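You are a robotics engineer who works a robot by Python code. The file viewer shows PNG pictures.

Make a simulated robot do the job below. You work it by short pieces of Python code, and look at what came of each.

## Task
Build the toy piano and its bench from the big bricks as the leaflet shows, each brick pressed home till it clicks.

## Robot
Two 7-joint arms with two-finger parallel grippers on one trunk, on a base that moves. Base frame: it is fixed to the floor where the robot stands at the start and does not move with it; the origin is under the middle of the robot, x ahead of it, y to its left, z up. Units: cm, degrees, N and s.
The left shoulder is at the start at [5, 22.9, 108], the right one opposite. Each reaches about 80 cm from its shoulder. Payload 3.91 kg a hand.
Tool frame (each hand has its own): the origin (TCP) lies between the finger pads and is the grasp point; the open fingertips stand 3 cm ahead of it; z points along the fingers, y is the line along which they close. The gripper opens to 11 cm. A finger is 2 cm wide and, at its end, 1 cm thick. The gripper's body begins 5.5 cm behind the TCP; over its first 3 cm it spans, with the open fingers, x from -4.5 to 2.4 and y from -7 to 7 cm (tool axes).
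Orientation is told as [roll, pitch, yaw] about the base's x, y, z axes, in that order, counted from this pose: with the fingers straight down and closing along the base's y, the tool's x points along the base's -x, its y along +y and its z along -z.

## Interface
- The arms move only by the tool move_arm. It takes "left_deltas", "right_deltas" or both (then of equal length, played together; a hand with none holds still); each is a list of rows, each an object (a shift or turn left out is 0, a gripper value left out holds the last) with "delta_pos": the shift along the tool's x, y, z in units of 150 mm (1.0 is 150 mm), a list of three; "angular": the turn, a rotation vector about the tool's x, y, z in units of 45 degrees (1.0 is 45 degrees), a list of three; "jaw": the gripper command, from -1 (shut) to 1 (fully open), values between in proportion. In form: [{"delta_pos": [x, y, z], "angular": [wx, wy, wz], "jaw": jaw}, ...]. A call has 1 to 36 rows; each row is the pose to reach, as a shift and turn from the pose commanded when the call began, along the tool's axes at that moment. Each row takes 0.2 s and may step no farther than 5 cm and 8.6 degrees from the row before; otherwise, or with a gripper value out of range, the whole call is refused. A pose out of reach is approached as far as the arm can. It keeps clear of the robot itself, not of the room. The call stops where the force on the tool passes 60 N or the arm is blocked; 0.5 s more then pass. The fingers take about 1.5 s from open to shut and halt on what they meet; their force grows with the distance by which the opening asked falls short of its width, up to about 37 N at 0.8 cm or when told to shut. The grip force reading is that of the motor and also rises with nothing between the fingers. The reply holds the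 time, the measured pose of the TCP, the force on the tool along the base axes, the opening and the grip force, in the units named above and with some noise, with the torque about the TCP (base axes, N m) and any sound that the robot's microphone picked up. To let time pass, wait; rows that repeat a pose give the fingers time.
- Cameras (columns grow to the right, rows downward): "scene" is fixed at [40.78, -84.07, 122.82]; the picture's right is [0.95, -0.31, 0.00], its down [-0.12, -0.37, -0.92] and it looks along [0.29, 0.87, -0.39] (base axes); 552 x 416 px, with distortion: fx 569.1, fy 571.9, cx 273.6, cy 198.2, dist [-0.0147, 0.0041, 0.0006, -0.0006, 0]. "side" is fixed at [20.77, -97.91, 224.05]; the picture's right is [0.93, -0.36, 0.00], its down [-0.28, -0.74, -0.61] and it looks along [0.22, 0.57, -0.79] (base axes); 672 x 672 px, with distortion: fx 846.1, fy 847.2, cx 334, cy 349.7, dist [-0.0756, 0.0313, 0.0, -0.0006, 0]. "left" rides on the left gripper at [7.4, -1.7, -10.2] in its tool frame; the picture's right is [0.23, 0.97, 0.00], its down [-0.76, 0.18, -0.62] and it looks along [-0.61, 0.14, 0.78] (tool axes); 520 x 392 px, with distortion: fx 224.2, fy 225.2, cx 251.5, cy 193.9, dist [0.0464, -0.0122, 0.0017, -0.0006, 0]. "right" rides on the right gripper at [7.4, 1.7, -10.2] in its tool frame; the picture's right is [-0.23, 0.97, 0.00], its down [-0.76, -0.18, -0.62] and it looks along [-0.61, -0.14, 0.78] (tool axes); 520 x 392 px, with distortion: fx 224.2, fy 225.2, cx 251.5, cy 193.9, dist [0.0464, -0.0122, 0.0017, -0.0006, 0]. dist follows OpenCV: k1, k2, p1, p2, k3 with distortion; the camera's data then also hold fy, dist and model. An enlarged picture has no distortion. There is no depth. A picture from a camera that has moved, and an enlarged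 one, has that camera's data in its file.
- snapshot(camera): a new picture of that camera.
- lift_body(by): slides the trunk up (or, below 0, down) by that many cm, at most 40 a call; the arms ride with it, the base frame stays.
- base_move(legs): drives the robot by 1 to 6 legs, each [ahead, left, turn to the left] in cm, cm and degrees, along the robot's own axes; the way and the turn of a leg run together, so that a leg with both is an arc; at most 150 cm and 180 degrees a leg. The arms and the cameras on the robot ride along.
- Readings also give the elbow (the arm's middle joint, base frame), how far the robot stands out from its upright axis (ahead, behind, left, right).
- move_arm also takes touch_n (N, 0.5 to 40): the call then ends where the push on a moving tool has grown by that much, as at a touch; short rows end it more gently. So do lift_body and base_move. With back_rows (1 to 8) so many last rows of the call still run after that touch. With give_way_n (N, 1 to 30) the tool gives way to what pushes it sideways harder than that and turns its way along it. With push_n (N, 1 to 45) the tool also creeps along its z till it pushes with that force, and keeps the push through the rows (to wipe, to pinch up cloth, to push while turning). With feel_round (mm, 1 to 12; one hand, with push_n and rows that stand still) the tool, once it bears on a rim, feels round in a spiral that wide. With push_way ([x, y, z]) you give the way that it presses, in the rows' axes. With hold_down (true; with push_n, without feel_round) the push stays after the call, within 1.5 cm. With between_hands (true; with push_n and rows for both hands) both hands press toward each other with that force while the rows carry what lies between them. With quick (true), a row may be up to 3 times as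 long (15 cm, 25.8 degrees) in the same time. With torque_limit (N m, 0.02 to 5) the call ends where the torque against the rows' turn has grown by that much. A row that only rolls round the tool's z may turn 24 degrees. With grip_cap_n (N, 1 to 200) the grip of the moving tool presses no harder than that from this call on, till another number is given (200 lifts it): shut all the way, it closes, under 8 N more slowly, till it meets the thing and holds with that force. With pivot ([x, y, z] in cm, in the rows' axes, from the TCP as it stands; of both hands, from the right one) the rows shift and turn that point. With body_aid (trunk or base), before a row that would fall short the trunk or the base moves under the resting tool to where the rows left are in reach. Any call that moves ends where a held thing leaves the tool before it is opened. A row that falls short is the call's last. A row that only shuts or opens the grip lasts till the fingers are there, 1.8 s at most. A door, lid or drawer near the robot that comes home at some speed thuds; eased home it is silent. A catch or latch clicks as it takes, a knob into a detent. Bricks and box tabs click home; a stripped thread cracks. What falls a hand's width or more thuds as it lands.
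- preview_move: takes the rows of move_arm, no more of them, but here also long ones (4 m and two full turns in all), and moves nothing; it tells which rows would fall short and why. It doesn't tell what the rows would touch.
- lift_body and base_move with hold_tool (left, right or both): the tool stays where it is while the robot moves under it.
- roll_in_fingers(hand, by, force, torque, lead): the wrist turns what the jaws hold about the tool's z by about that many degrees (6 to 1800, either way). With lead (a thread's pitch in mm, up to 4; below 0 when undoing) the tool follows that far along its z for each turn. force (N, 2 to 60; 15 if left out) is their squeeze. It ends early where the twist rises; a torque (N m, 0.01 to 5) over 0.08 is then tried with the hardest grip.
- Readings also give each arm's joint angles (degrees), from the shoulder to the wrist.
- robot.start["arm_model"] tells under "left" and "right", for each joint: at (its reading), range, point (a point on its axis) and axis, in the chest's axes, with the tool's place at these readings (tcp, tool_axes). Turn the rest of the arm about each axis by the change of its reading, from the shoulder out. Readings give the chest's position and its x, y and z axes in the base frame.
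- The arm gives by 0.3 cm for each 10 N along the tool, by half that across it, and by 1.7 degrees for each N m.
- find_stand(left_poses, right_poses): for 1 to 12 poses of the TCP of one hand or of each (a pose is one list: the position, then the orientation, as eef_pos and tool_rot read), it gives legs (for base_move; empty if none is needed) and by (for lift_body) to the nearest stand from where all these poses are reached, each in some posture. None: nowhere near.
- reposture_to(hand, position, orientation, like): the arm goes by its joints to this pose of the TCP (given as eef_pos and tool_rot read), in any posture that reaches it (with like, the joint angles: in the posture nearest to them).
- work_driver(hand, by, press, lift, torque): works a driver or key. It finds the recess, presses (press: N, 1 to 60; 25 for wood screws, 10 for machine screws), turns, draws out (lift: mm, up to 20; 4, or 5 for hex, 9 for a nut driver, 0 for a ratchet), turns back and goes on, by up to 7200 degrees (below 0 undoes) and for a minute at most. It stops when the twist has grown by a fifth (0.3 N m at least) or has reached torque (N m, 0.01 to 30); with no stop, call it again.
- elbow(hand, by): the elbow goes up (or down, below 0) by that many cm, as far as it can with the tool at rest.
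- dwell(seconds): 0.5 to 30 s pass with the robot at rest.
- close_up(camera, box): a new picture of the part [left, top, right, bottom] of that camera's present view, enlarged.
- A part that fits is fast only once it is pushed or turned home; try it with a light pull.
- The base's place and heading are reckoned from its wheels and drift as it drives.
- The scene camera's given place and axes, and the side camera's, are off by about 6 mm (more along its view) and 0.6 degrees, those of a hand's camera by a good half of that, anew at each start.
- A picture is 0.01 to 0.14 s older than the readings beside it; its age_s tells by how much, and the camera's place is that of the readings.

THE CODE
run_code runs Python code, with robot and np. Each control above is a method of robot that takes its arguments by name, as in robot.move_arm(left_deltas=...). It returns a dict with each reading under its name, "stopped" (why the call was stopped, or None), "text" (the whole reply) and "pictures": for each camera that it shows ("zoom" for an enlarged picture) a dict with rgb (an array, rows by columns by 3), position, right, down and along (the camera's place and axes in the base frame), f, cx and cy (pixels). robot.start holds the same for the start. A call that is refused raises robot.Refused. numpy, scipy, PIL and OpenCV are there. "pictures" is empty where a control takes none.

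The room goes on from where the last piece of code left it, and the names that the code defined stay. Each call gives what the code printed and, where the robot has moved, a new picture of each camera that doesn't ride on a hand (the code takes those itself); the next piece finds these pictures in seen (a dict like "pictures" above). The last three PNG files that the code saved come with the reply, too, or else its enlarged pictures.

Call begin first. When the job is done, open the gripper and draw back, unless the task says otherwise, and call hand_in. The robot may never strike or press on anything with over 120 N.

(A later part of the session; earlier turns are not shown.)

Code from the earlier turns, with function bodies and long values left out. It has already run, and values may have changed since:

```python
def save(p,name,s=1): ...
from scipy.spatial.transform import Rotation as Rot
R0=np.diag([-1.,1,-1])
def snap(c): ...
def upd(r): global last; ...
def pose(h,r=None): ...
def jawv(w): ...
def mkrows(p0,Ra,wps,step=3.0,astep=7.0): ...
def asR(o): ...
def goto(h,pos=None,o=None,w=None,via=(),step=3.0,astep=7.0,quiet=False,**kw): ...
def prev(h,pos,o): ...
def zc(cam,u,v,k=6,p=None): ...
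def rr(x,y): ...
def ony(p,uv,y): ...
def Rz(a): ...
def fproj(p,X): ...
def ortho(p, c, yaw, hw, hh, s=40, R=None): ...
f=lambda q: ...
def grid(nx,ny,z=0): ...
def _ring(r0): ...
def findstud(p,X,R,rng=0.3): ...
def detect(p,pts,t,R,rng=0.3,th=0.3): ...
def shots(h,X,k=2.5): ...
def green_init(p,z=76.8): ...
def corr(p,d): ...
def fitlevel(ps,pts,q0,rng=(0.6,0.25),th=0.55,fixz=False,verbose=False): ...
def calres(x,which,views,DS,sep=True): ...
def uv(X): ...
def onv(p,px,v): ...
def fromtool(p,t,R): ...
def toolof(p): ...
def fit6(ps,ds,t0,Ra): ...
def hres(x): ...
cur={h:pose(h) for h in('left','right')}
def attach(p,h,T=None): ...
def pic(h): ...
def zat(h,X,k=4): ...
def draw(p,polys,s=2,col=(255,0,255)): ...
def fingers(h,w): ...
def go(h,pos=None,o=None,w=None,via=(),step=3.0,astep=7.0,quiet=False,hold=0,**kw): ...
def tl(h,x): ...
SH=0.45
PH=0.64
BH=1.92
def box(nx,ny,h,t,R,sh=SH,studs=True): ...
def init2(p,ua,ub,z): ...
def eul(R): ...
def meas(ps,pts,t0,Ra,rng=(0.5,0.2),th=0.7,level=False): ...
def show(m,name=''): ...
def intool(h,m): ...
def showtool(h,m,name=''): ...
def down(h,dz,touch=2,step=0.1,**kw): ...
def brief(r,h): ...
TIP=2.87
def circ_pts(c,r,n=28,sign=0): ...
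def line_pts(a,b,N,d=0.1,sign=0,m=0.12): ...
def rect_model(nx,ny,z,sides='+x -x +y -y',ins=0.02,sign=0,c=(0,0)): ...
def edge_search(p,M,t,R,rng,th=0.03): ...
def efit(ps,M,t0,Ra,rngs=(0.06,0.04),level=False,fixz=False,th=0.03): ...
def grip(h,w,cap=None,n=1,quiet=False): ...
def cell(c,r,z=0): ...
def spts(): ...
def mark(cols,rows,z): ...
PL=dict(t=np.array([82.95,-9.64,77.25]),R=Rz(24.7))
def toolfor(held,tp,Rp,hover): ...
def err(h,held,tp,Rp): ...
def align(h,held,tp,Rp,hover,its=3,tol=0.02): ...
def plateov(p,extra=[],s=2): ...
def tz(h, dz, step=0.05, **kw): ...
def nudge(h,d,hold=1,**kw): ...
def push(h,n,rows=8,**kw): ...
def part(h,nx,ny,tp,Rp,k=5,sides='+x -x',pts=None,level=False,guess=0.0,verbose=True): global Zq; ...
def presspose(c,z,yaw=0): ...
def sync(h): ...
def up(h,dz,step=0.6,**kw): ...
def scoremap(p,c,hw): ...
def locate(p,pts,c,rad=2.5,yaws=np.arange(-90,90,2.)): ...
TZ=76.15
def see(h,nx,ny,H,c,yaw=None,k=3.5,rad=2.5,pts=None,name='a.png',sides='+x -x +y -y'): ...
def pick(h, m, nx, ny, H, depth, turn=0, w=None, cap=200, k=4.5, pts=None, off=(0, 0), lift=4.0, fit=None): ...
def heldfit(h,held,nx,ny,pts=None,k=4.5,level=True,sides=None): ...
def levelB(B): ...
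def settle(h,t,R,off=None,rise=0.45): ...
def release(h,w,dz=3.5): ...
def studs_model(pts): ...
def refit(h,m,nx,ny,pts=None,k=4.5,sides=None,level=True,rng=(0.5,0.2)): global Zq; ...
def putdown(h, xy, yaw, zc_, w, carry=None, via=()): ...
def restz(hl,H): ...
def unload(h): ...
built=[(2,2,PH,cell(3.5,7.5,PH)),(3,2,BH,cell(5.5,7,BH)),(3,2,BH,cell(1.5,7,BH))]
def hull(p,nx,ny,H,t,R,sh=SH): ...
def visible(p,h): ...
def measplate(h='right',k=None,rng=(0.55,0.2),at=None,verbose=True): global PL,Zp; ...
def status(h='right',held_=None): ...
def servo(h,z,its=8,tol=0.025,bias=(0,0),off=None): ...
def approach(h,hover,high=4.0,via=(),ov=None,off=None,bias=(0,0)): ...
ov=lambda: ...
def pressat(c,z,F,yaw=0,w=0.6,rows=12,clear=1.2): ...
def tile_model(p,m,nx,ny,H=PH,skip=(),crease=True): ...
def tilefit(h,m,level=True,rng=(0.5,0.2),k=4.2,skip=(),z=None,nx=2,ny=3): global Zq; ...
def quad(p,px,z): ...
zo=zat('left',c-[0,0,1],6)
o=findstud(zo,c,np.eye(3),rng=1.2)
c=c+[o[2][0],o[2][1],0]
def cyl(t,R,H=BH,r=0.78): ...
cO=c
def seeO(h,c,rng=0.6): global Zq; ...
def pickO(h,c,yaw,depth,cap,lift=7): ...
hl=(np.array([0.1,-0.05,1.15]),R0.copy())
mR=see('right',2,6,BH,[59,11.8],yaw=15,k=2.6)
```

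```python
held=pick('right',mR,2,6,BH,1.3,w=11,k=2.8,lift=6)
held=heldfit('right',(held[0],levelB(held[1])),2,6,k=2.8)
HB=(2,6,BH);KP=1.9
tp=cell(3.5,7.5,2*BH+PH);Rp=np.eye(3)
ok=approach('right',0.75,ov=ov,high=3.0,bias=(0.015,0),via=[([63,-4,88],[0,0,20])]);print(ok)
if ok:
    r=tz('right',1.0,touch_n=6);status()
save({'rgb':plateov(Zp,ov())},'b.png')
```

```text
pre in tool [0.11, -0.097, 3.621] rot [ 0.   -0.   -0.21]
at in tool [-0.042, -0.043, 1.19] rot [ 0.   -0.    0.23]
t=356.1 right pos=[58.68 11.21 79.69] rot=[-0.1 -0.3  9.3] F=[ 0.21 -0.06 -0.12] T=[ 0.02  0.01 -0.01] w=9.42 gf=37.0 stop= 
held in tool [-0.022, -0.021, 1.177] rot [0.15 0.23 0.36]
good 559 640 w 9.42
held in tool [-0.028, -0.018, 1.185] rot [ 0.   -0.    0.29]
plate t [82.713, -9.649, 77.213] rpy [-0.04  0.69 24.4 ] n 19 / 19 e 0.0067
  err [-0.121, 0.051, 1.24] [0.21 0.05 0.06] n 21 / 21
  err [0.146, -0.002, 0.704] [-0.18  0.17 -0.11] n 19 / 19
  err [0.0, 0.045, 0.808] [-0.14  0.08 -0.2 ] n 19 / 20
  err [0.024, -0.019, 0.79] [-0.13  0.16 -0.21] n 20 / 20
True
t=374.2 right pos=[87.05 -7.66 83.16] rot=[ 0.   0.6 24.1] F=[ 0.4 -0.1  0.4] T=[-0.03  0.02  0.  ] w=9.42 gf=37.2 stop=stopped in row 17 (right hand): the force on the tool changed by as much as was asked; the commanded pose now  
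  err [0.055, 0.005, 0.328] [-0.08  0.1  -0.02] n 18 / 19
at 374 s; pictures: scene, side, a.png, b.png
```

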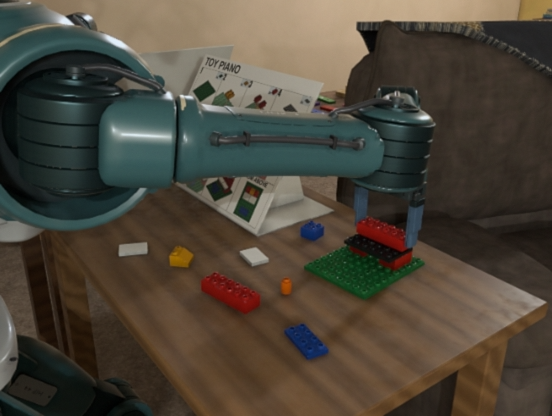

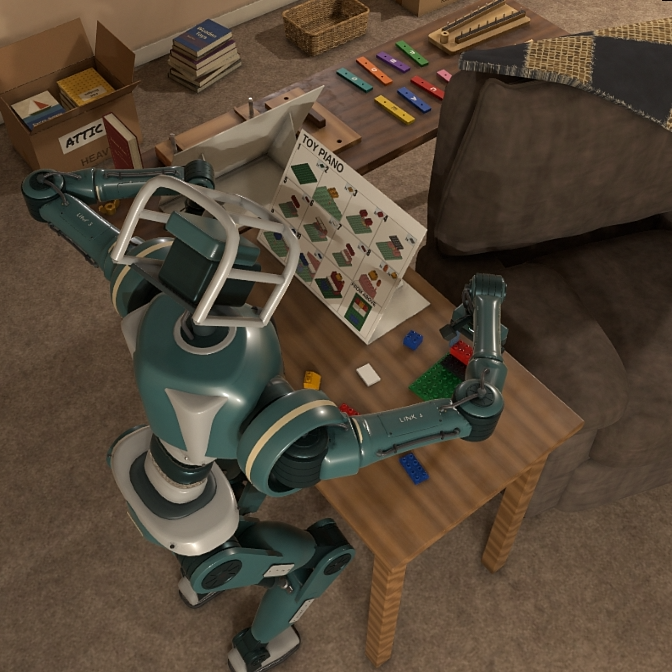

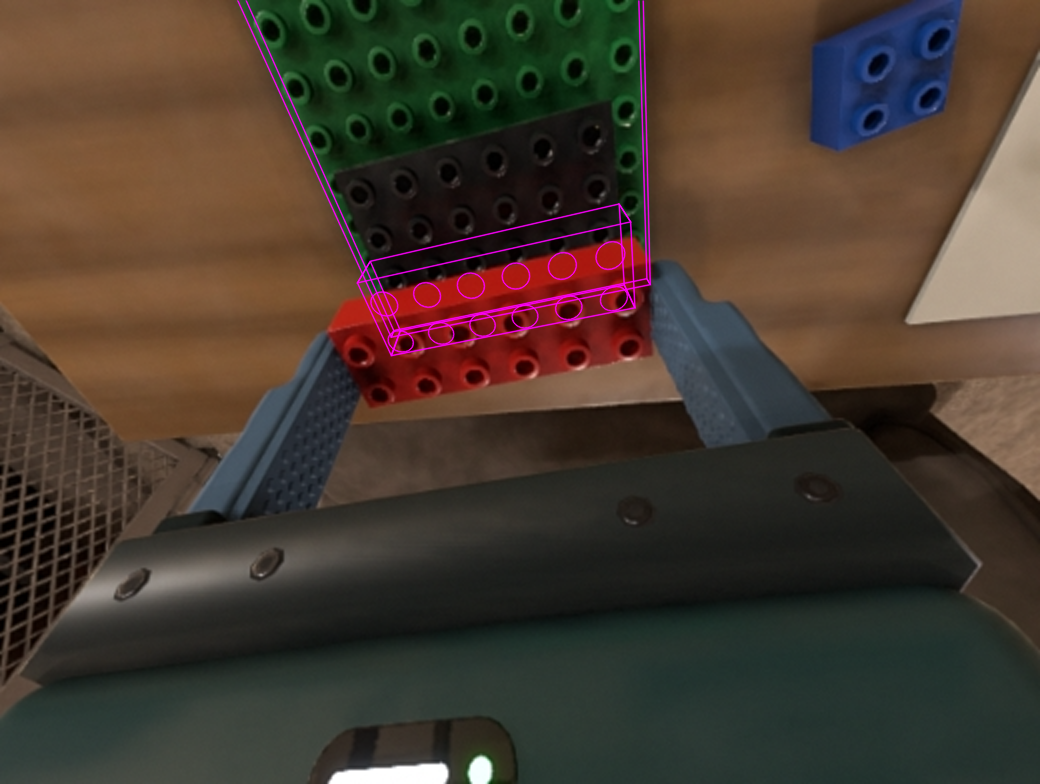

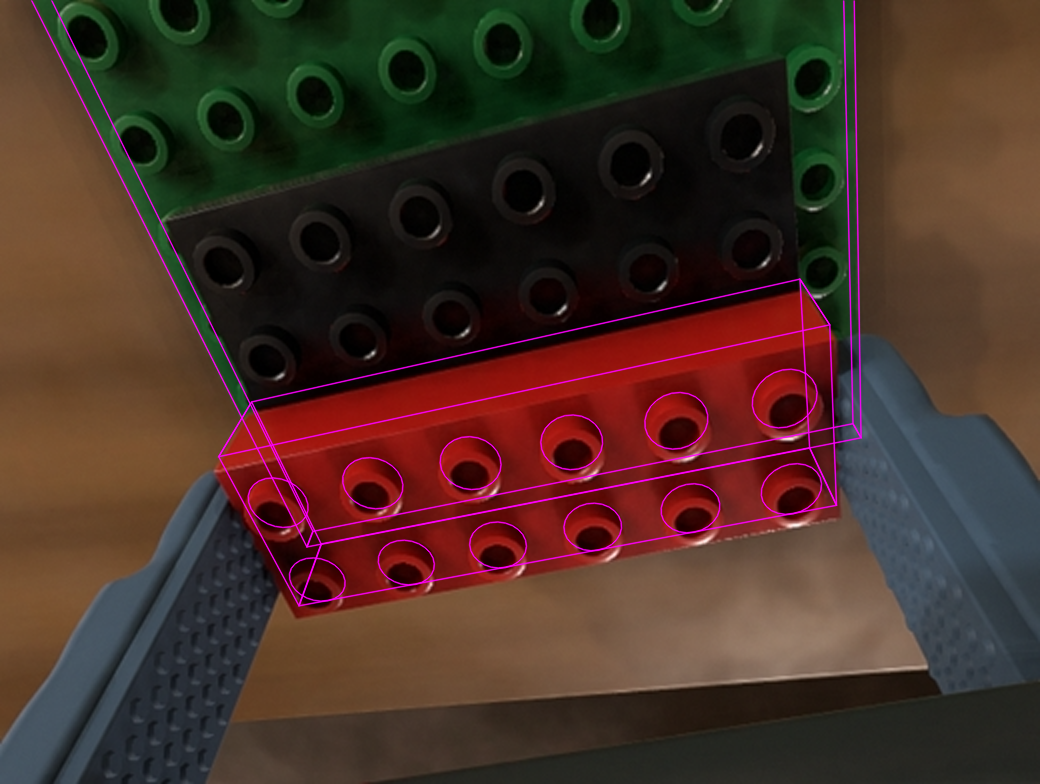

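```python
r=push('right',36,15)
d,e=status()
hh=heldfit('right',held,2,6,k=2.8,level=False)
status(held_=hh)
if r.get('heard')=='click':
    release('right',11,dz=3.5);HB=None
    built.append((2,6,BH,tp));mark(range(1,7),[7,8],2*BH+PH)
    r=go('right',PL['t']+PL['R']@[1.5,0,11],[0,0,24.4],hold=1)
    Zs=[zat('right',PL['t']+PL['R']@[x,y,z],3.2) for x,y,z in[(-2,2.5,0),(-2,-2.5,0),(3,2,3),(3,-2,3)]]
    measplate(k=1.8,at=PL['t']+PL['R']@[1,0,1]);P_=visible(Zp,'right')
    ms={}
    for z in sorted(set(P_[:,2])):
        pts=P_[P_[:,2]==z];m=meas(Zs,pts,PL['t'],PL['R'],rng=(0.3,0.2));m=efit(Zs,studs_model(pts),m['t'],m['R']);ms[z]=m
        c=pts.mean(0);print(z,len(pts),(ms[0]['R'].T@(m['t']+m['R']@c-ms[0]['t'])-c).round(3).tolist(),eul(m['R']),m['good'],m['n'])
    save({'rgb':plateov(Zp,box(2,6,BH,PL['t']+PL['R']@tp,PL['R']))},'b.png')
```

```text
t=377.3 right pos=[87.   -7.59 82.92] rot=[-0.2  0.  24. ] F=[-4.06 -5.99 30.05] T=[-0.22  0.18 -0.06] w=9.42 gf=37.3 stop= {'heard': 'click'}
  err [0.038, 0.012, -0.026] [-0.24 -0.38 -0.03] n 19 / 20
held in tool [-0.023, -0.019, 1.168] rot [0.13 0.22 0.34]
  err [0.034, 0.011, -0.01] [-0.1  -0.15  0.02] n 19 / 20
  unload [36.36, 11.42, 6.53, 3.43, 1.79]
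t=386.0 right pos=[84.04 -8.89 88.24] rot=[-0.2  0.  24.1] F=[-0.4 -0.7  0.3] T=[ 0.    0.02 -0.01] w=11.0 gf=0.1 stop= 
plate t [82.683, -9.728, 77.315] rpy [ 0.04  0.19 24.75] n 48 / 57 e 0.0119
0.0 43 [-0.0, -0.0, -0.0] [ 0.34 -0.07 24.77] 3106 3769
2.56 12 [0.015, 0.012, -0.013] [ 0.16  0.28 24.78] 1869 2203
4.4799999999999995 12 [0.046, 0.021, -0.027] [ 0.14  0.2  24.75] 1078 1280
at 386 s; pictures: scene, side, b.png
```

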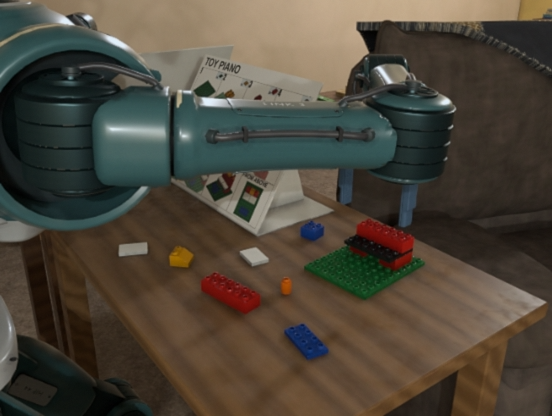

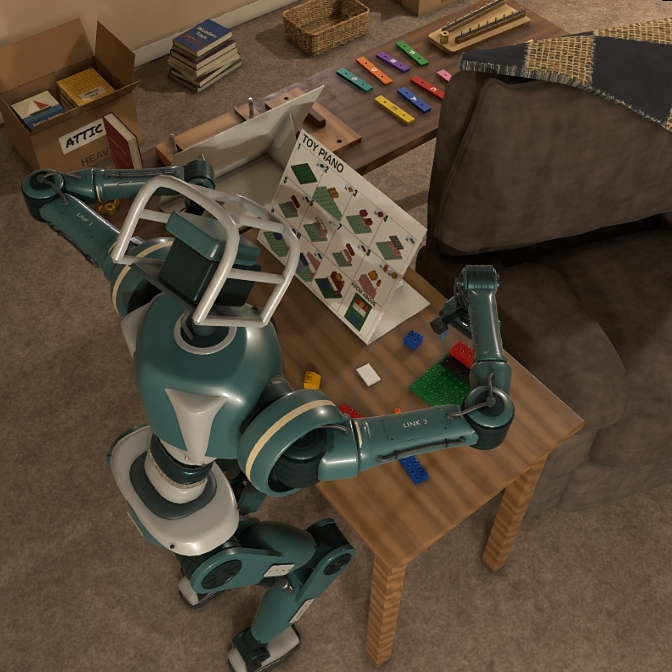

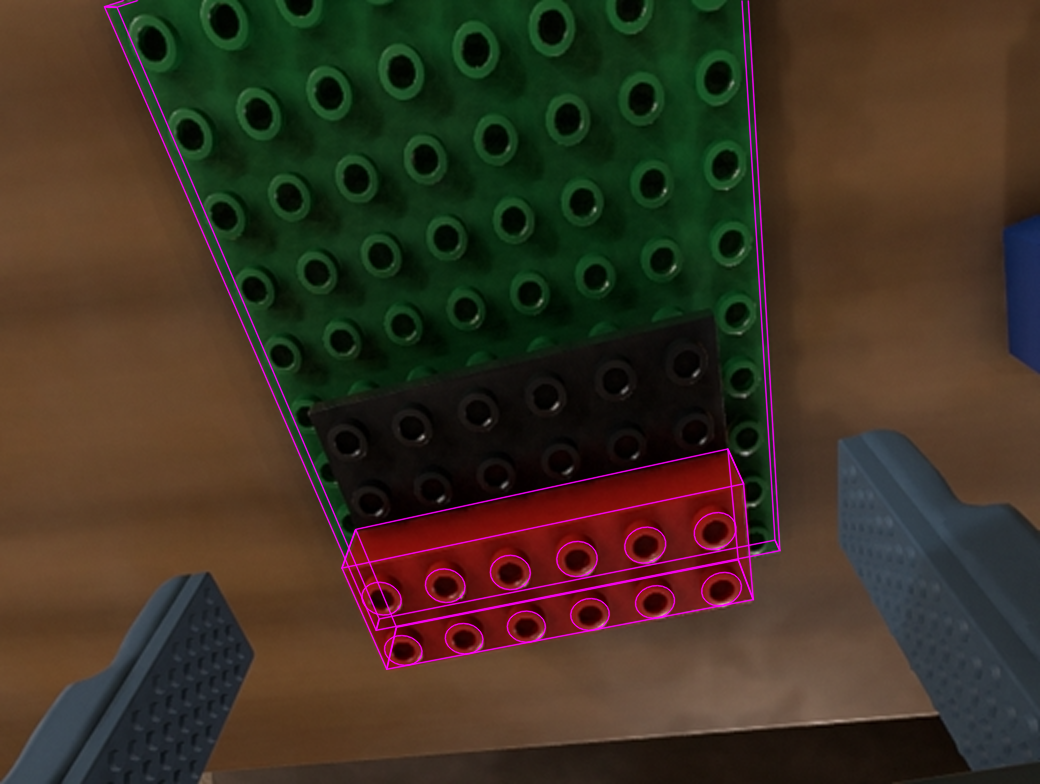

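```python
r=go('right',[64.5,-1.3,85.5],[0,0,10],w=6.4,via=[([72,-6,88],[0,0,15])],hold=1)
mT=dict(t=np.array([66,-1,TZ+PH+SH]),R=Rz(10))
mT=tilefit('right',mT,rng=(0.6,0.2));show(mT)
save({'rgb':draw(Zq,box(2,3,PH,mT['t'],mT['R'],studs=False))},'b.png')
tf=lambda m,level=True,rng=(0.3,0.2):tilefit('right',m,level,rng)
held=pick('right',mT,2,3,PH,0.28,w=6.2,cap=22,lift=1.5,pts=np.zeros((0,3)),fit=tf)
```

```text
t=388.4 right pos=[64.56 -1.36 85.53] rot=[-0.2  0.5 10.1] F=[ 0.1 -0.1  1.2] T=[0.   0.01 0.03] w=6.42 gf=0.1 stop= 
 t [65.935, -1.045, 77.31] rpy [0.   0.   9.86] n 198 / 198 e 0.0024
pre in tool [-0.012, -0.091, 3.571] rot [0.   0.   0.09]
at in tool [-0.037, 0.043, 2.09] rot [0.   0.   0.13]
t=392.9 right pos=[66.1  -1.14 79.53] rot=[-0.3  0.5  9.8] F=[-0.11 -0.01  0.05] T=[0.04 0.01 0.  ] w=4.68 gf=21.2 stop= 
held in tool [-0.062, -0.034, 2.155] rot [ 0.22 -1.31  0.22]
good 185 198 w 4.68
at 394 s; pictures: scene, side, b.png, a.png
```

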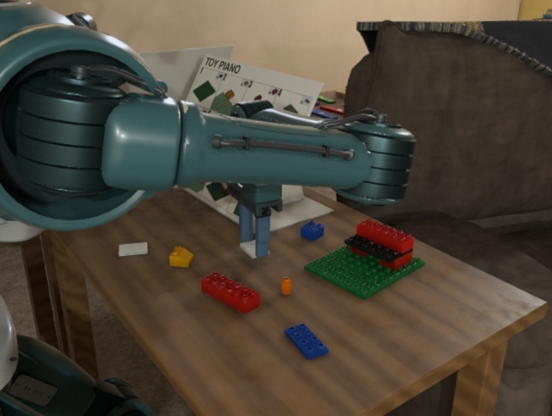

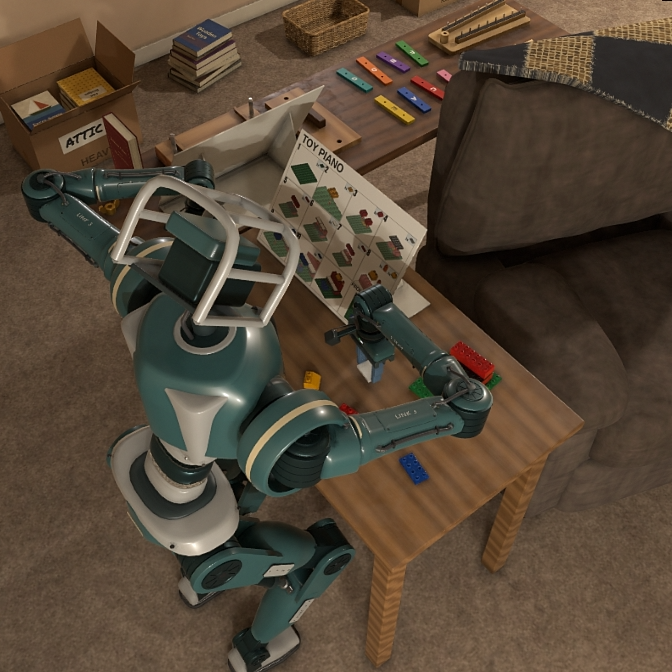

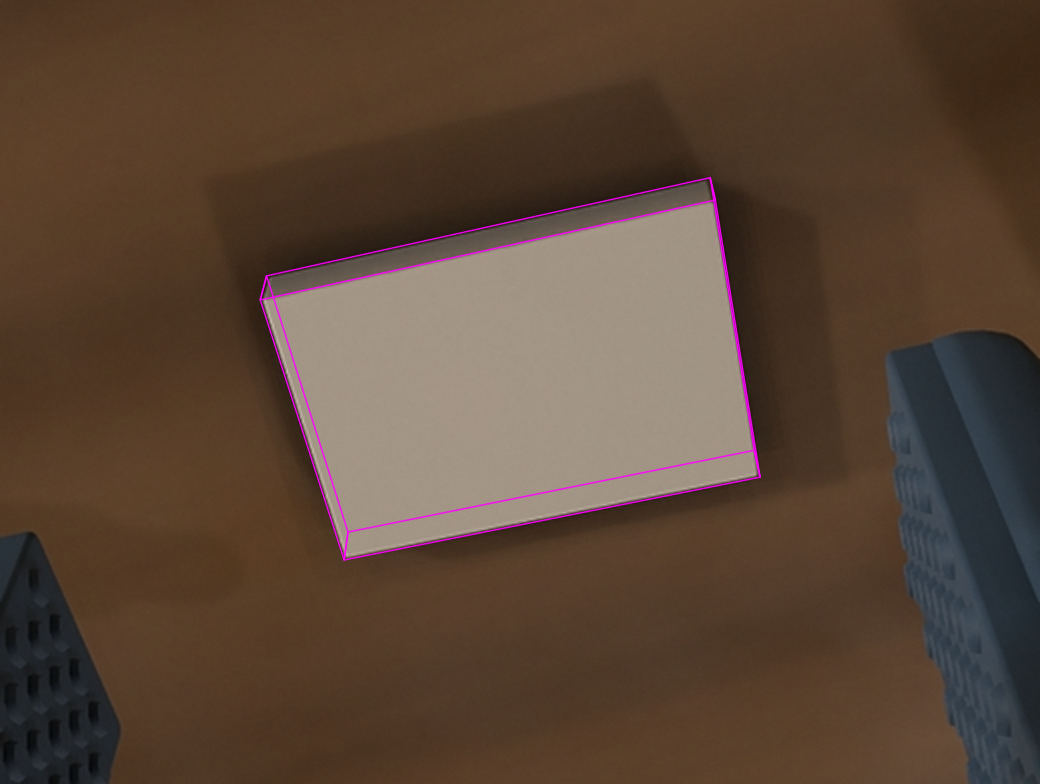

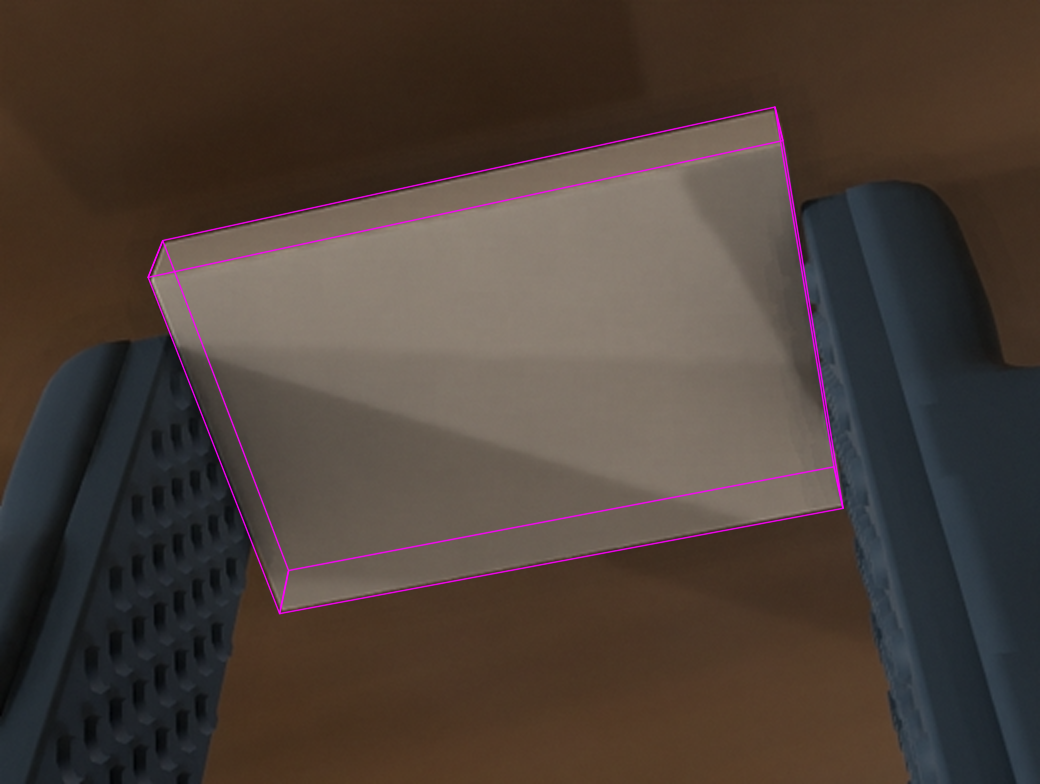

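```python
def heldtile(B0,level=True):
    m=tilefit('right',dict(t=tl('right',held[0]),R=cur['right'][1]@B0),level,(0.12,));showtool('right',m,'held');return intool('right',m)
held=heldtile(R0@Rot.from_euler('xyz',[0.2,-0.6,0.2],degrees=True).as_matrix())
HB=(2,3,PH);KP=1.9
tp=cell(2,5.5,BH+2*PH);Rp=np.eye(3)
ovt=lambda:box(2,3,PH,PL['t']+PL['R']@tp,PL['R']@Rp,studs=False)
def approach_wall(hover,away):
    h='right';away=np.array(away,float)
    t,R=toolfor(held,tp+away*4,Rp,3.5)
    r=go(h,t,R,via=[(np.r_[cur[h][0][:2],t[2]+0.5],cur[h][1])],hold=1,quiet=True)
    measplate(h);p=pic(h);save({'rgb':plateov(p,ovt())},'a.png')
    t,R=toolfor(held,tp+away*2,Rp,hover+0.6); r=go(h,t,R,step=0.7,hold=1,quiet=True,touch_n=3);assert not r['stopped']
    status()
    t,R=toolfor(held,tp+away,Rp,hover+0.1); r=go(h,t,R,step=0.3,hold=1,quiet=True,touch_n=3);assert not r['stopped']
    status()
approach_wall(0.7,[-0.2,0,0])
held=heldtile(held[1])
ok=servo('right',0.7,bias=(0.0,0.0));print(ok)
if ok:
    r=tz('right',0.9,touch_n=5);status()
    hh=heldtile(held[1],False)
save({'rgb':plateov(Zp,ovt())},'b.png')
```

```text
held in tool [-0.051, -0.023, 2.115] rot [ 0.2 -0.6  0.2]
plate t [82.866, -9.624, 77.053] rpy [-0.14 -0.3  24.64] n 32 / 36 e 0.0069
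  err [-0.273, 0.033, 1.017] [ 0.14 -0.1   0.02] n 28 / 36
  err [-0.221, -0.034, 0.898] [-0.18  0.22  0.01] n 28 / 35
held in tool [-0.053, -0.02, 2.112] rot [ 0.2  -0.6   0.16]
  err [-0.22, -0.032, 0.903] [-0.16  0.21 -0.02] n 28 / 35
  err [0.038, -0.006, 0.748] [ 0.19 -0.29  0.25] n 26 / 33
  err [-0.015, -0.032, 0.62] [-0.22  0.04 -0.03] n 26 / 33
  err [0.074, -0.001, 0.743] [ 0.05 -0.15 -0.02] n 26 / 33
  err [-0.052, 0.013, 0.723] [ 0.   -0.19 -0.04] n 26 / 33
  err [0.031, -0.011, 0.643] [ 0.02 -0.22 -0.03] n 26 / 33
True
t=413.1 right pos=[83.17 -6.8  82.88] rot=[-0.3  0.6 24.3] F=[ 0.2 -0.5  0.2] T=[-0.01 -0.02  0.02] w=4.68 gf=21.4 stop=stopped in row 13 (right hand): the force on the tool changed by as much as was asked; the commanded pose now  
  err [0.027, -0.0, 0.376] [ 0.03 -0.22  0.  ] n 25 / 32
held in tool [-0.039, -0.022, 2.077] rot [0.83 0.18 0.42]
at 413 s; pictures: scene, side, a.png, b.png
```

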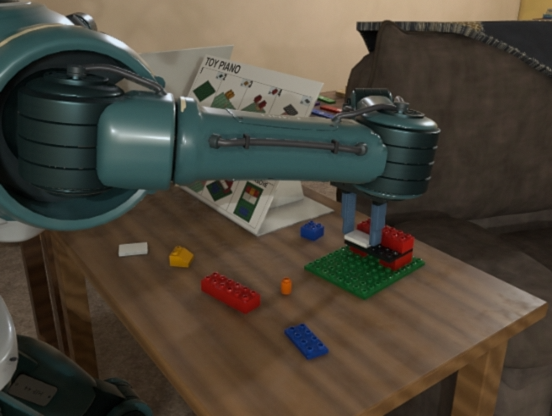

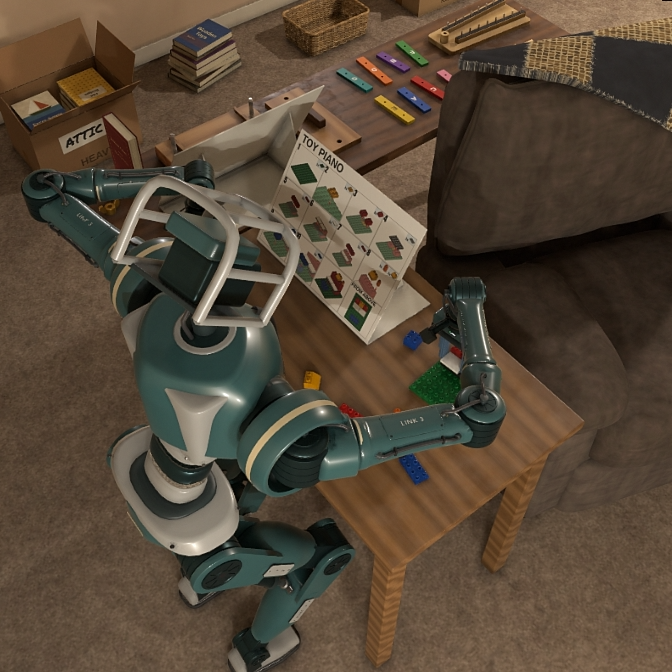

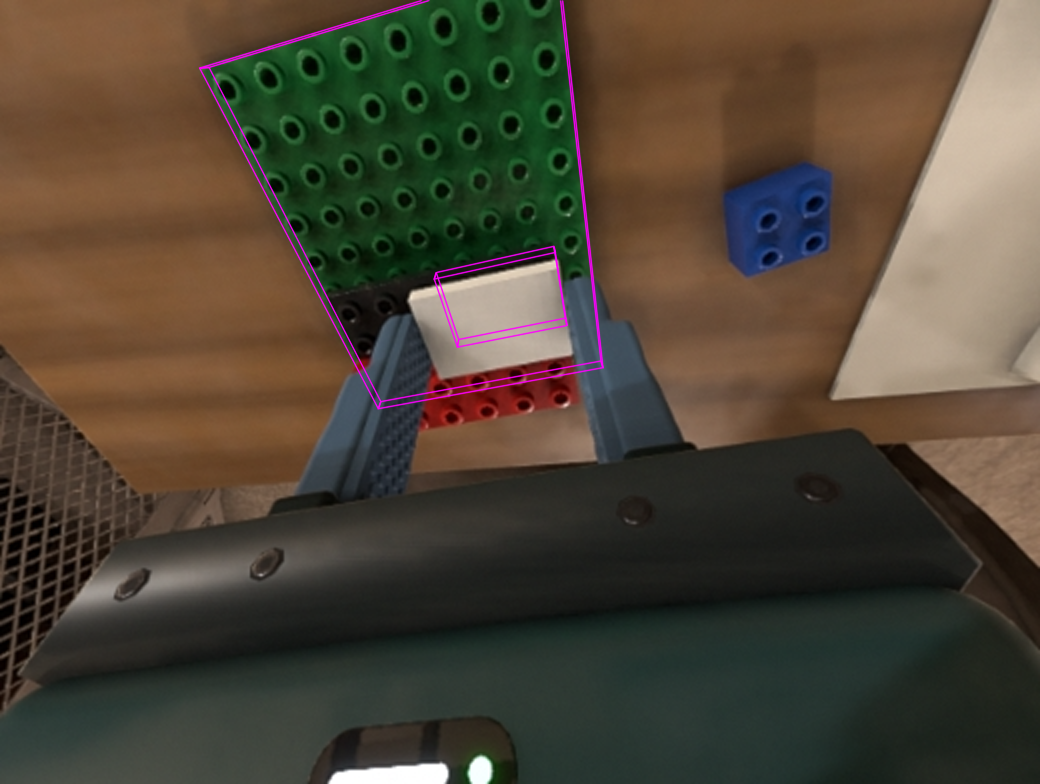

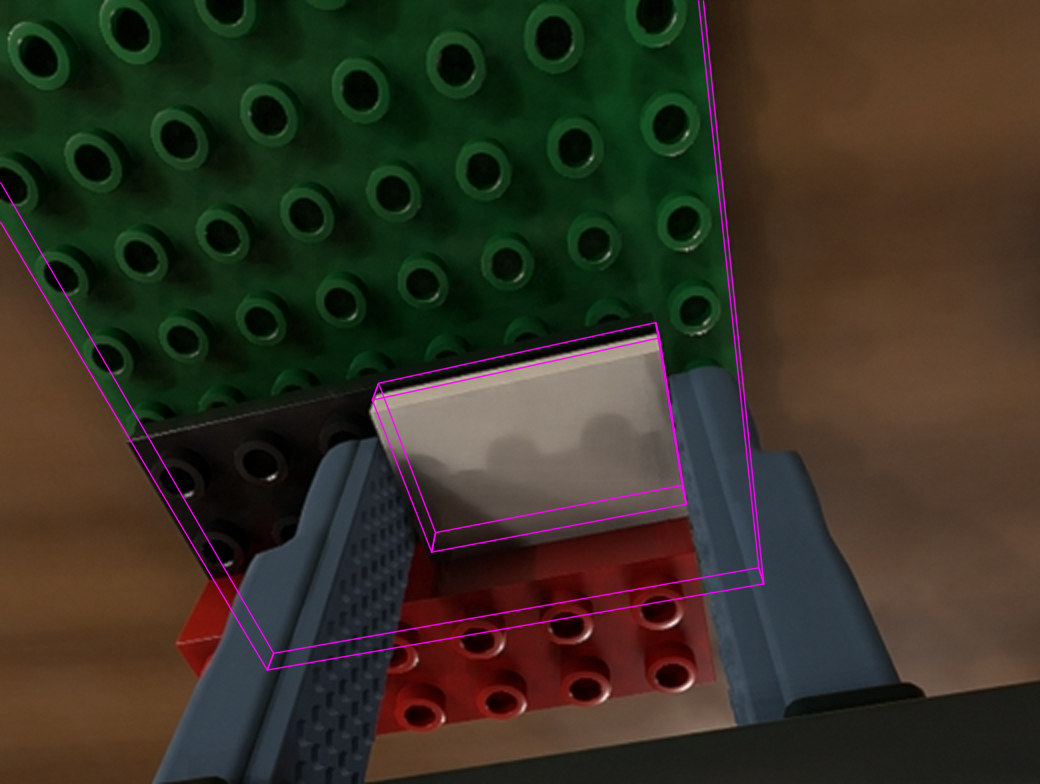

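```python
r=push('right',12,9)
status();hh=heldtile(held[1],False);status(held_=hh)
save({'rgb':draw(Zq,ovt())},'b.png')
```

```text
t=415.1 right pos=[83.17 -6.8  82.83] rot=[-0.4  0.6 24.2] F=[-1.45 -2.18 10.9 ] T=[-0.07  0.01  0.02] w=4.68 gf=20.5 stop= 
  err [0.027, 0.004, 0.332] [-0.02 -0.33 -0.01] n 25 / 32
held in tool [-0.036, -0.022, 2.068] rot [0.77 0.3  0.38]
  err [0.012, 0.003, 0.376] [0.55 0.6  0.2 ] n 25 / 32
at 415 s; pictures: scene, side, b.png
```

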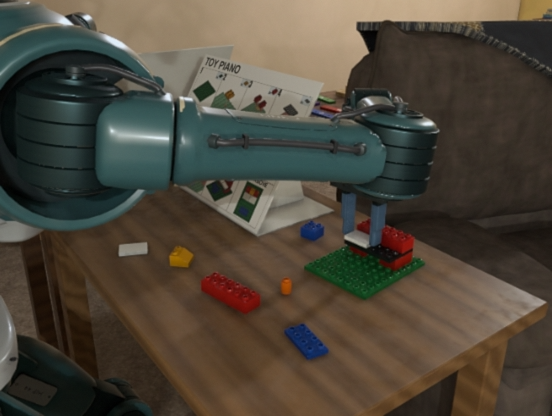

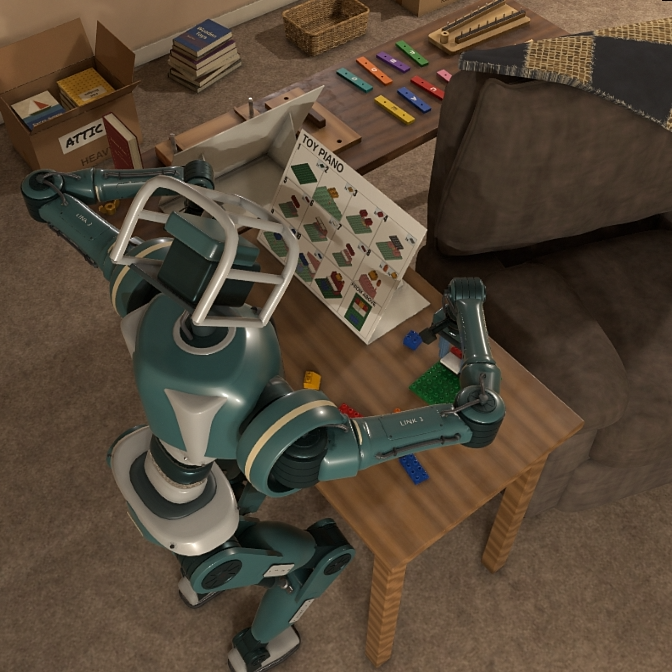

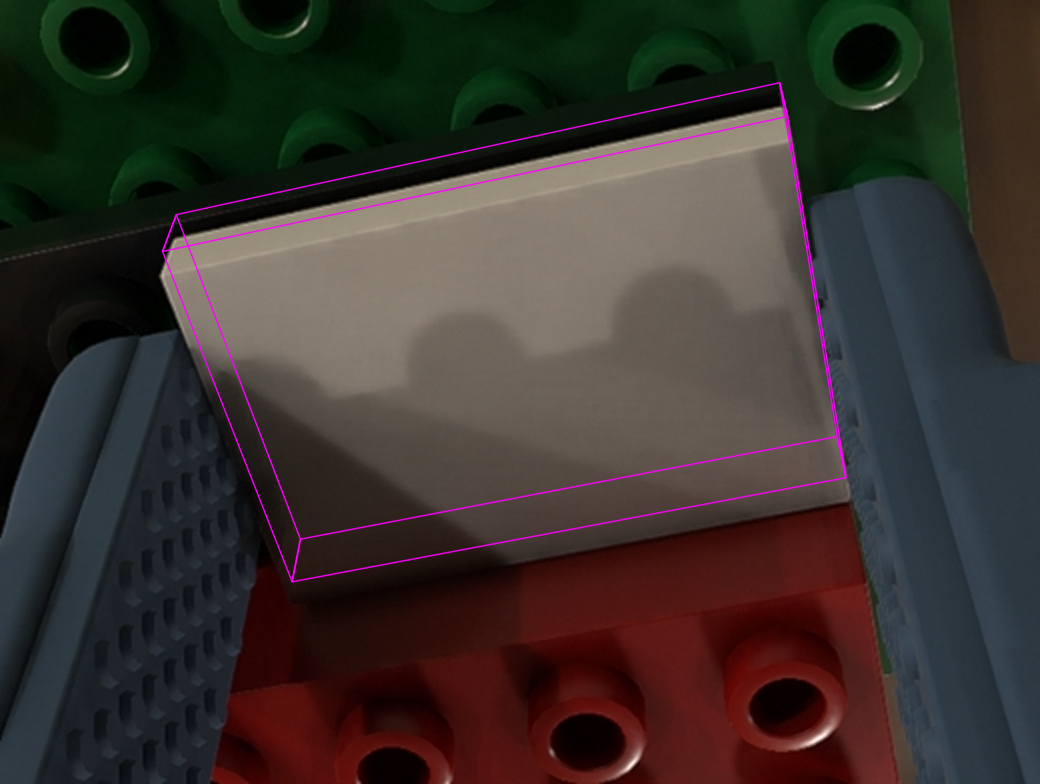

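```python
grip('right',0,cap=200,n=2)
r=push('right',20,10)
status();hh=heldtile(held[1],False);status(held_=hh)
save({'rgb':draw(Zq,ovt())},'b.png')
```

```text
t=415.6 right pos=[83.17 -6.8  82.83] rot=[-0.4  0.6 24.2] F=[-1.34 -2.65 10.74] T=[-0.06  0.09  0.01] w=4.7 gf=36.6 stop= 
t=417.8 right pos=[83.09 -6.91 82.52] rot=[-0.5  0.5 24.2] F=[-2.5  -3.54 18.05] T=[-0.14  0.11  0.02] w=4.7 gf=36.4 stop= {'heard': 'click'}
  err [0.025, 0.005, 0.055] [-0.08 -0.46  0.01] n 25 / 32
held in tool [-0.036, -0.03, 2.06] rot [0.86 0.43 0.44]
  err [0.008, -0.005, 0.107] [0.59 0.57 0.29] n 25 / 32
at 418 s; pictures: scene, side, b.png
```

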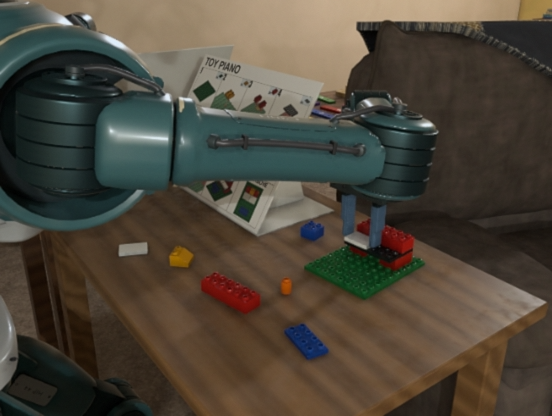

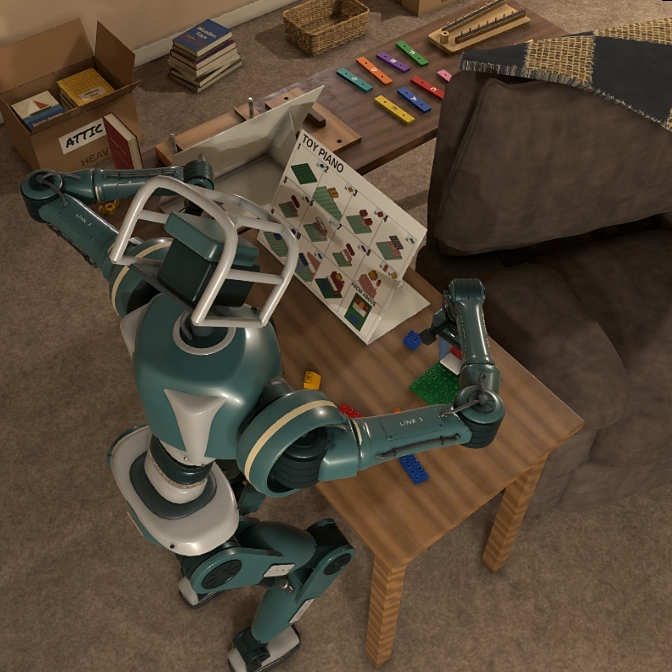

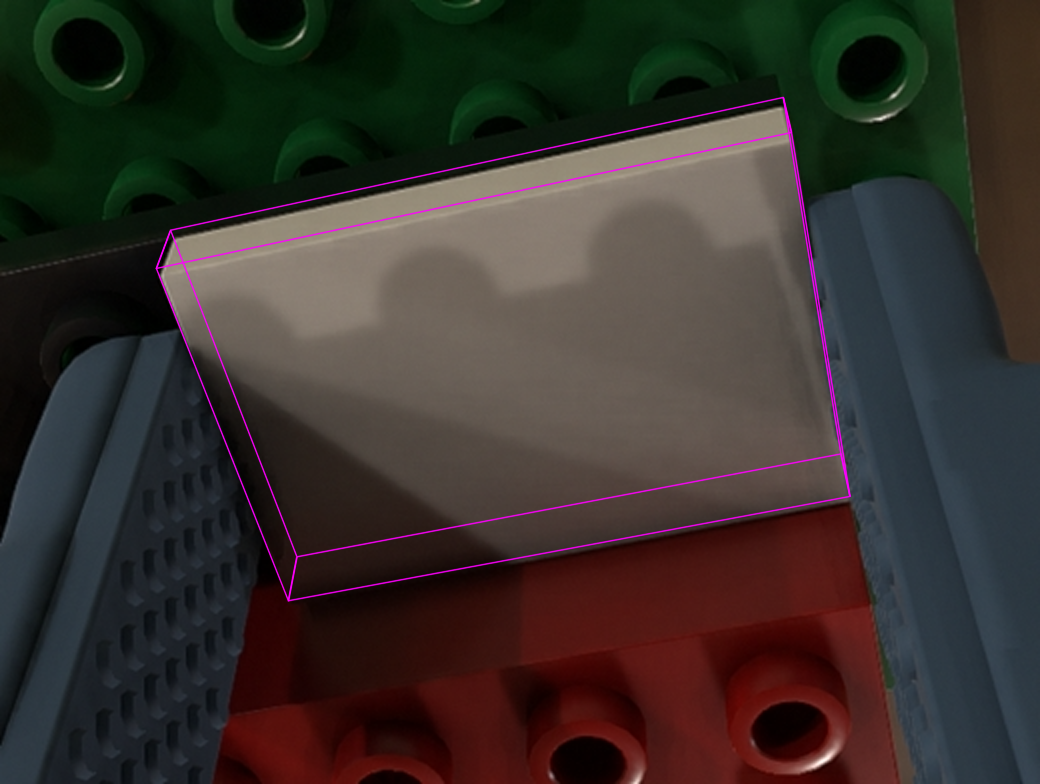

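```python
release('right',5.8,dz=1.5);HB=None
built.append((2,3,PH,tp));mark([1,2,3],[5,6],None)
grip('right',0.8,quiet=True)
pressat(cell(2,5.5)+[0.2,0,0],BH+2*PH-SH,24,w=0.8)
r=go('right',cur['right'][0]+PL['R']@[-0.5,0,3],w=7,hold=2,quiet=True)
measplate()
m=tilefit('right',dict(t=PL['t']+PL['R']@tp,R=PL['R']),True,(0.12,));print(PL['R'].T@(m['t']-PL['t'])-tp)
save({'rgb':draw(Zq,ovt())},'b.png')
sync('right')
r=go('right',[46,7.5,86],[0,0,-10],w=7,via=[([66,-5,88],[0,0,10])],hold=1)
save(pic('right'),'c.png',2)
zt=zat('right',[45.2,8.5,76.8],3.5);save(zt,'a.png',2)
```

```text
unload [19.82, 6.53, 3.2, -0.32]
t=428.9 right pos=[83.4  -6.7  82.81] rot=[-0.1  0.1 24.3] F=[0.8 0.8 0.3] T=[-0.04 -0.03  0.  ] w=0.91 gf=0.0 stop=stopped in row 7 (right hand): the force on the tool changed by as much as was asked; the commanded pose now l 
t=431.6 right pos=[83.4  -6.7  82.77] rot=[-0.1 -0.1 24.2] F=[-2.95 -4.18 21.38] T=[-0.12  0.1   0.02] w=0.91 gf=0.3 stop= 
  tip rel [-0.046, 0.066, -0.074]
plate t [82.64, -9.711, 77.16] rpy [-0.01  0.34 23.98] n 42 / 43 e 0.0119
[-0.    0.02  0.08]
t=437.2 right pos=[46.18  7.33 85.94] rot=[ -0.1   0.2 -10.1] F=[0.4 0.1 0.1] T=[ 0.05 -0.01 -0.01] w=7.04 gf=0.1 stop=
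at 437 s; pictures: scene, side, b.png, c.png, a.png
```

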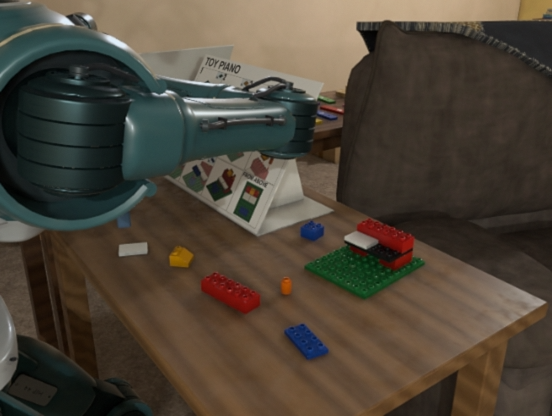

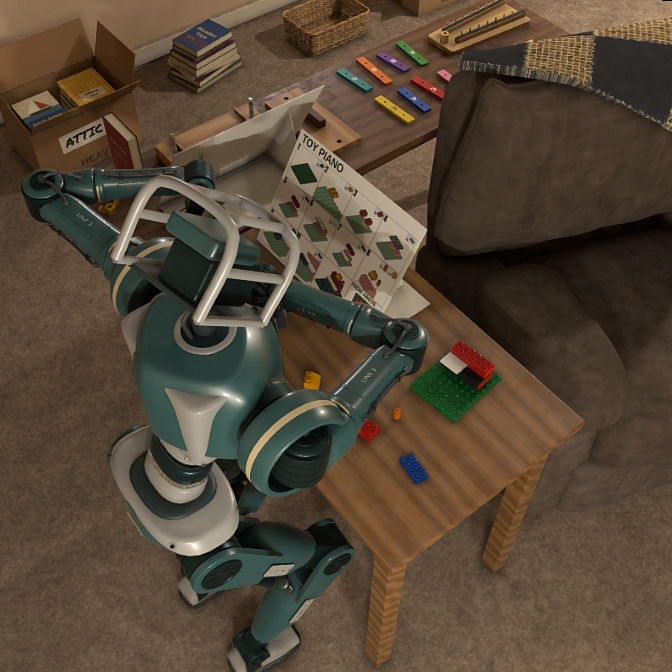

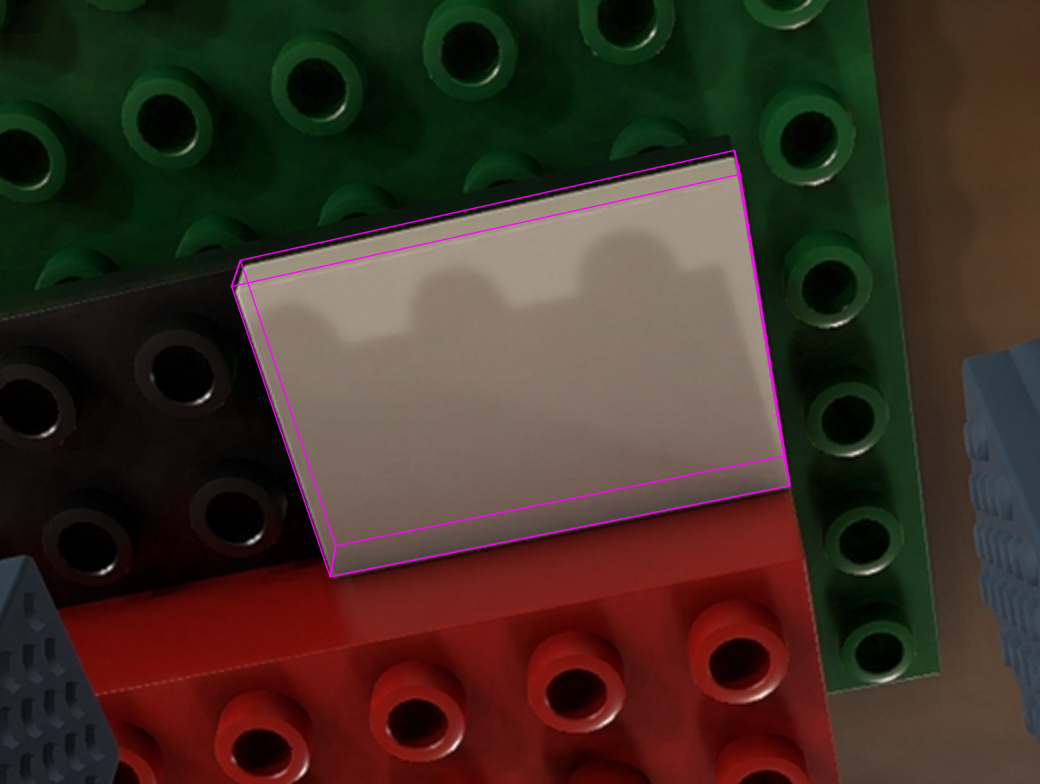

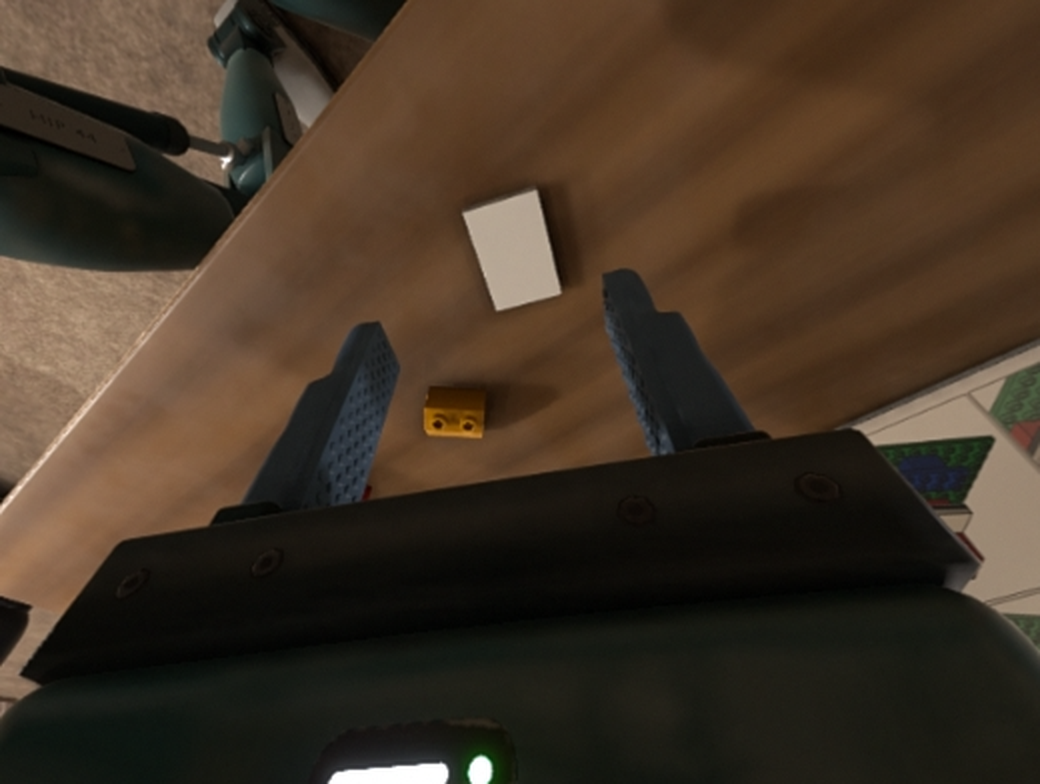

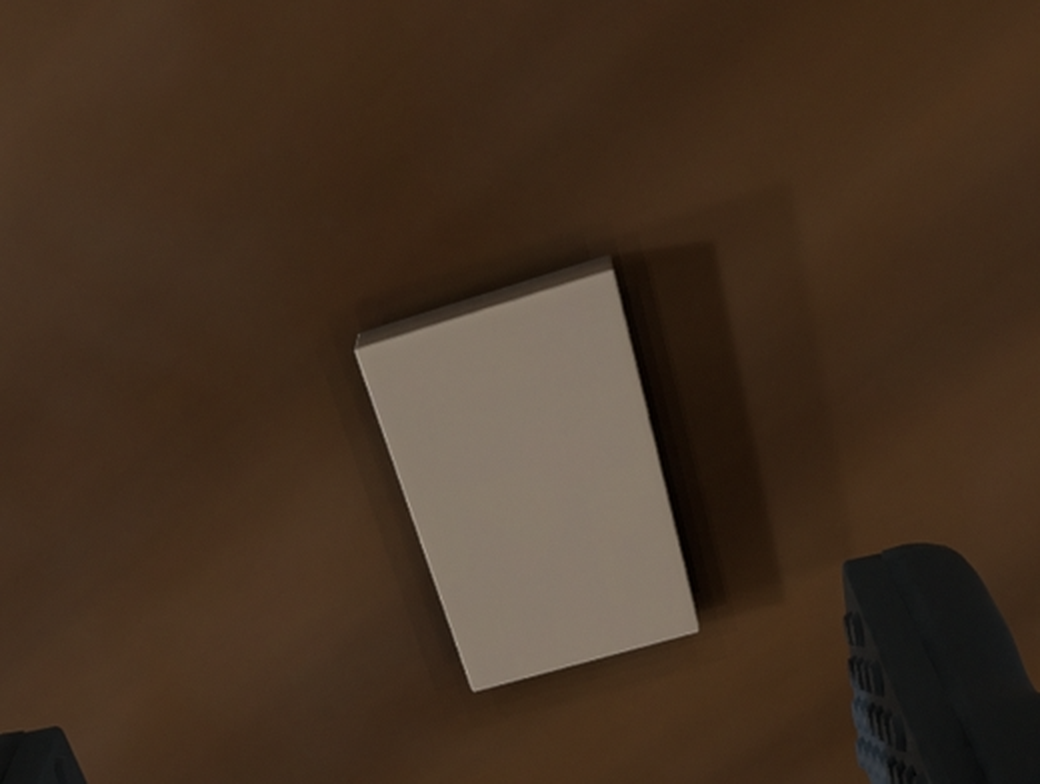

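```python
mT=quad(zt,np.array([[356,349],[613,270],[697,631],[474,691]])/2,TZ+PH)
mT=tilefit('right',mT,z=zt);show(mT,'tile')
y=eul(mT['R'])[2];y=y-180 if y>0 else y;print(y);mT['R']=Rz(y)
prev('right',[mT['t'][0],mT['t'][1],79.3],[0,0,y])
```

```text
sides 3.151552164705061 4.775725607258455
tile t [46.666, 8.16, 77.498] rpy [ 0.    0.   83.86] n 122 / 122 e 0.0008
-96.1356949363689
every row is in reach
at 437 s; pictures: scene, side
```

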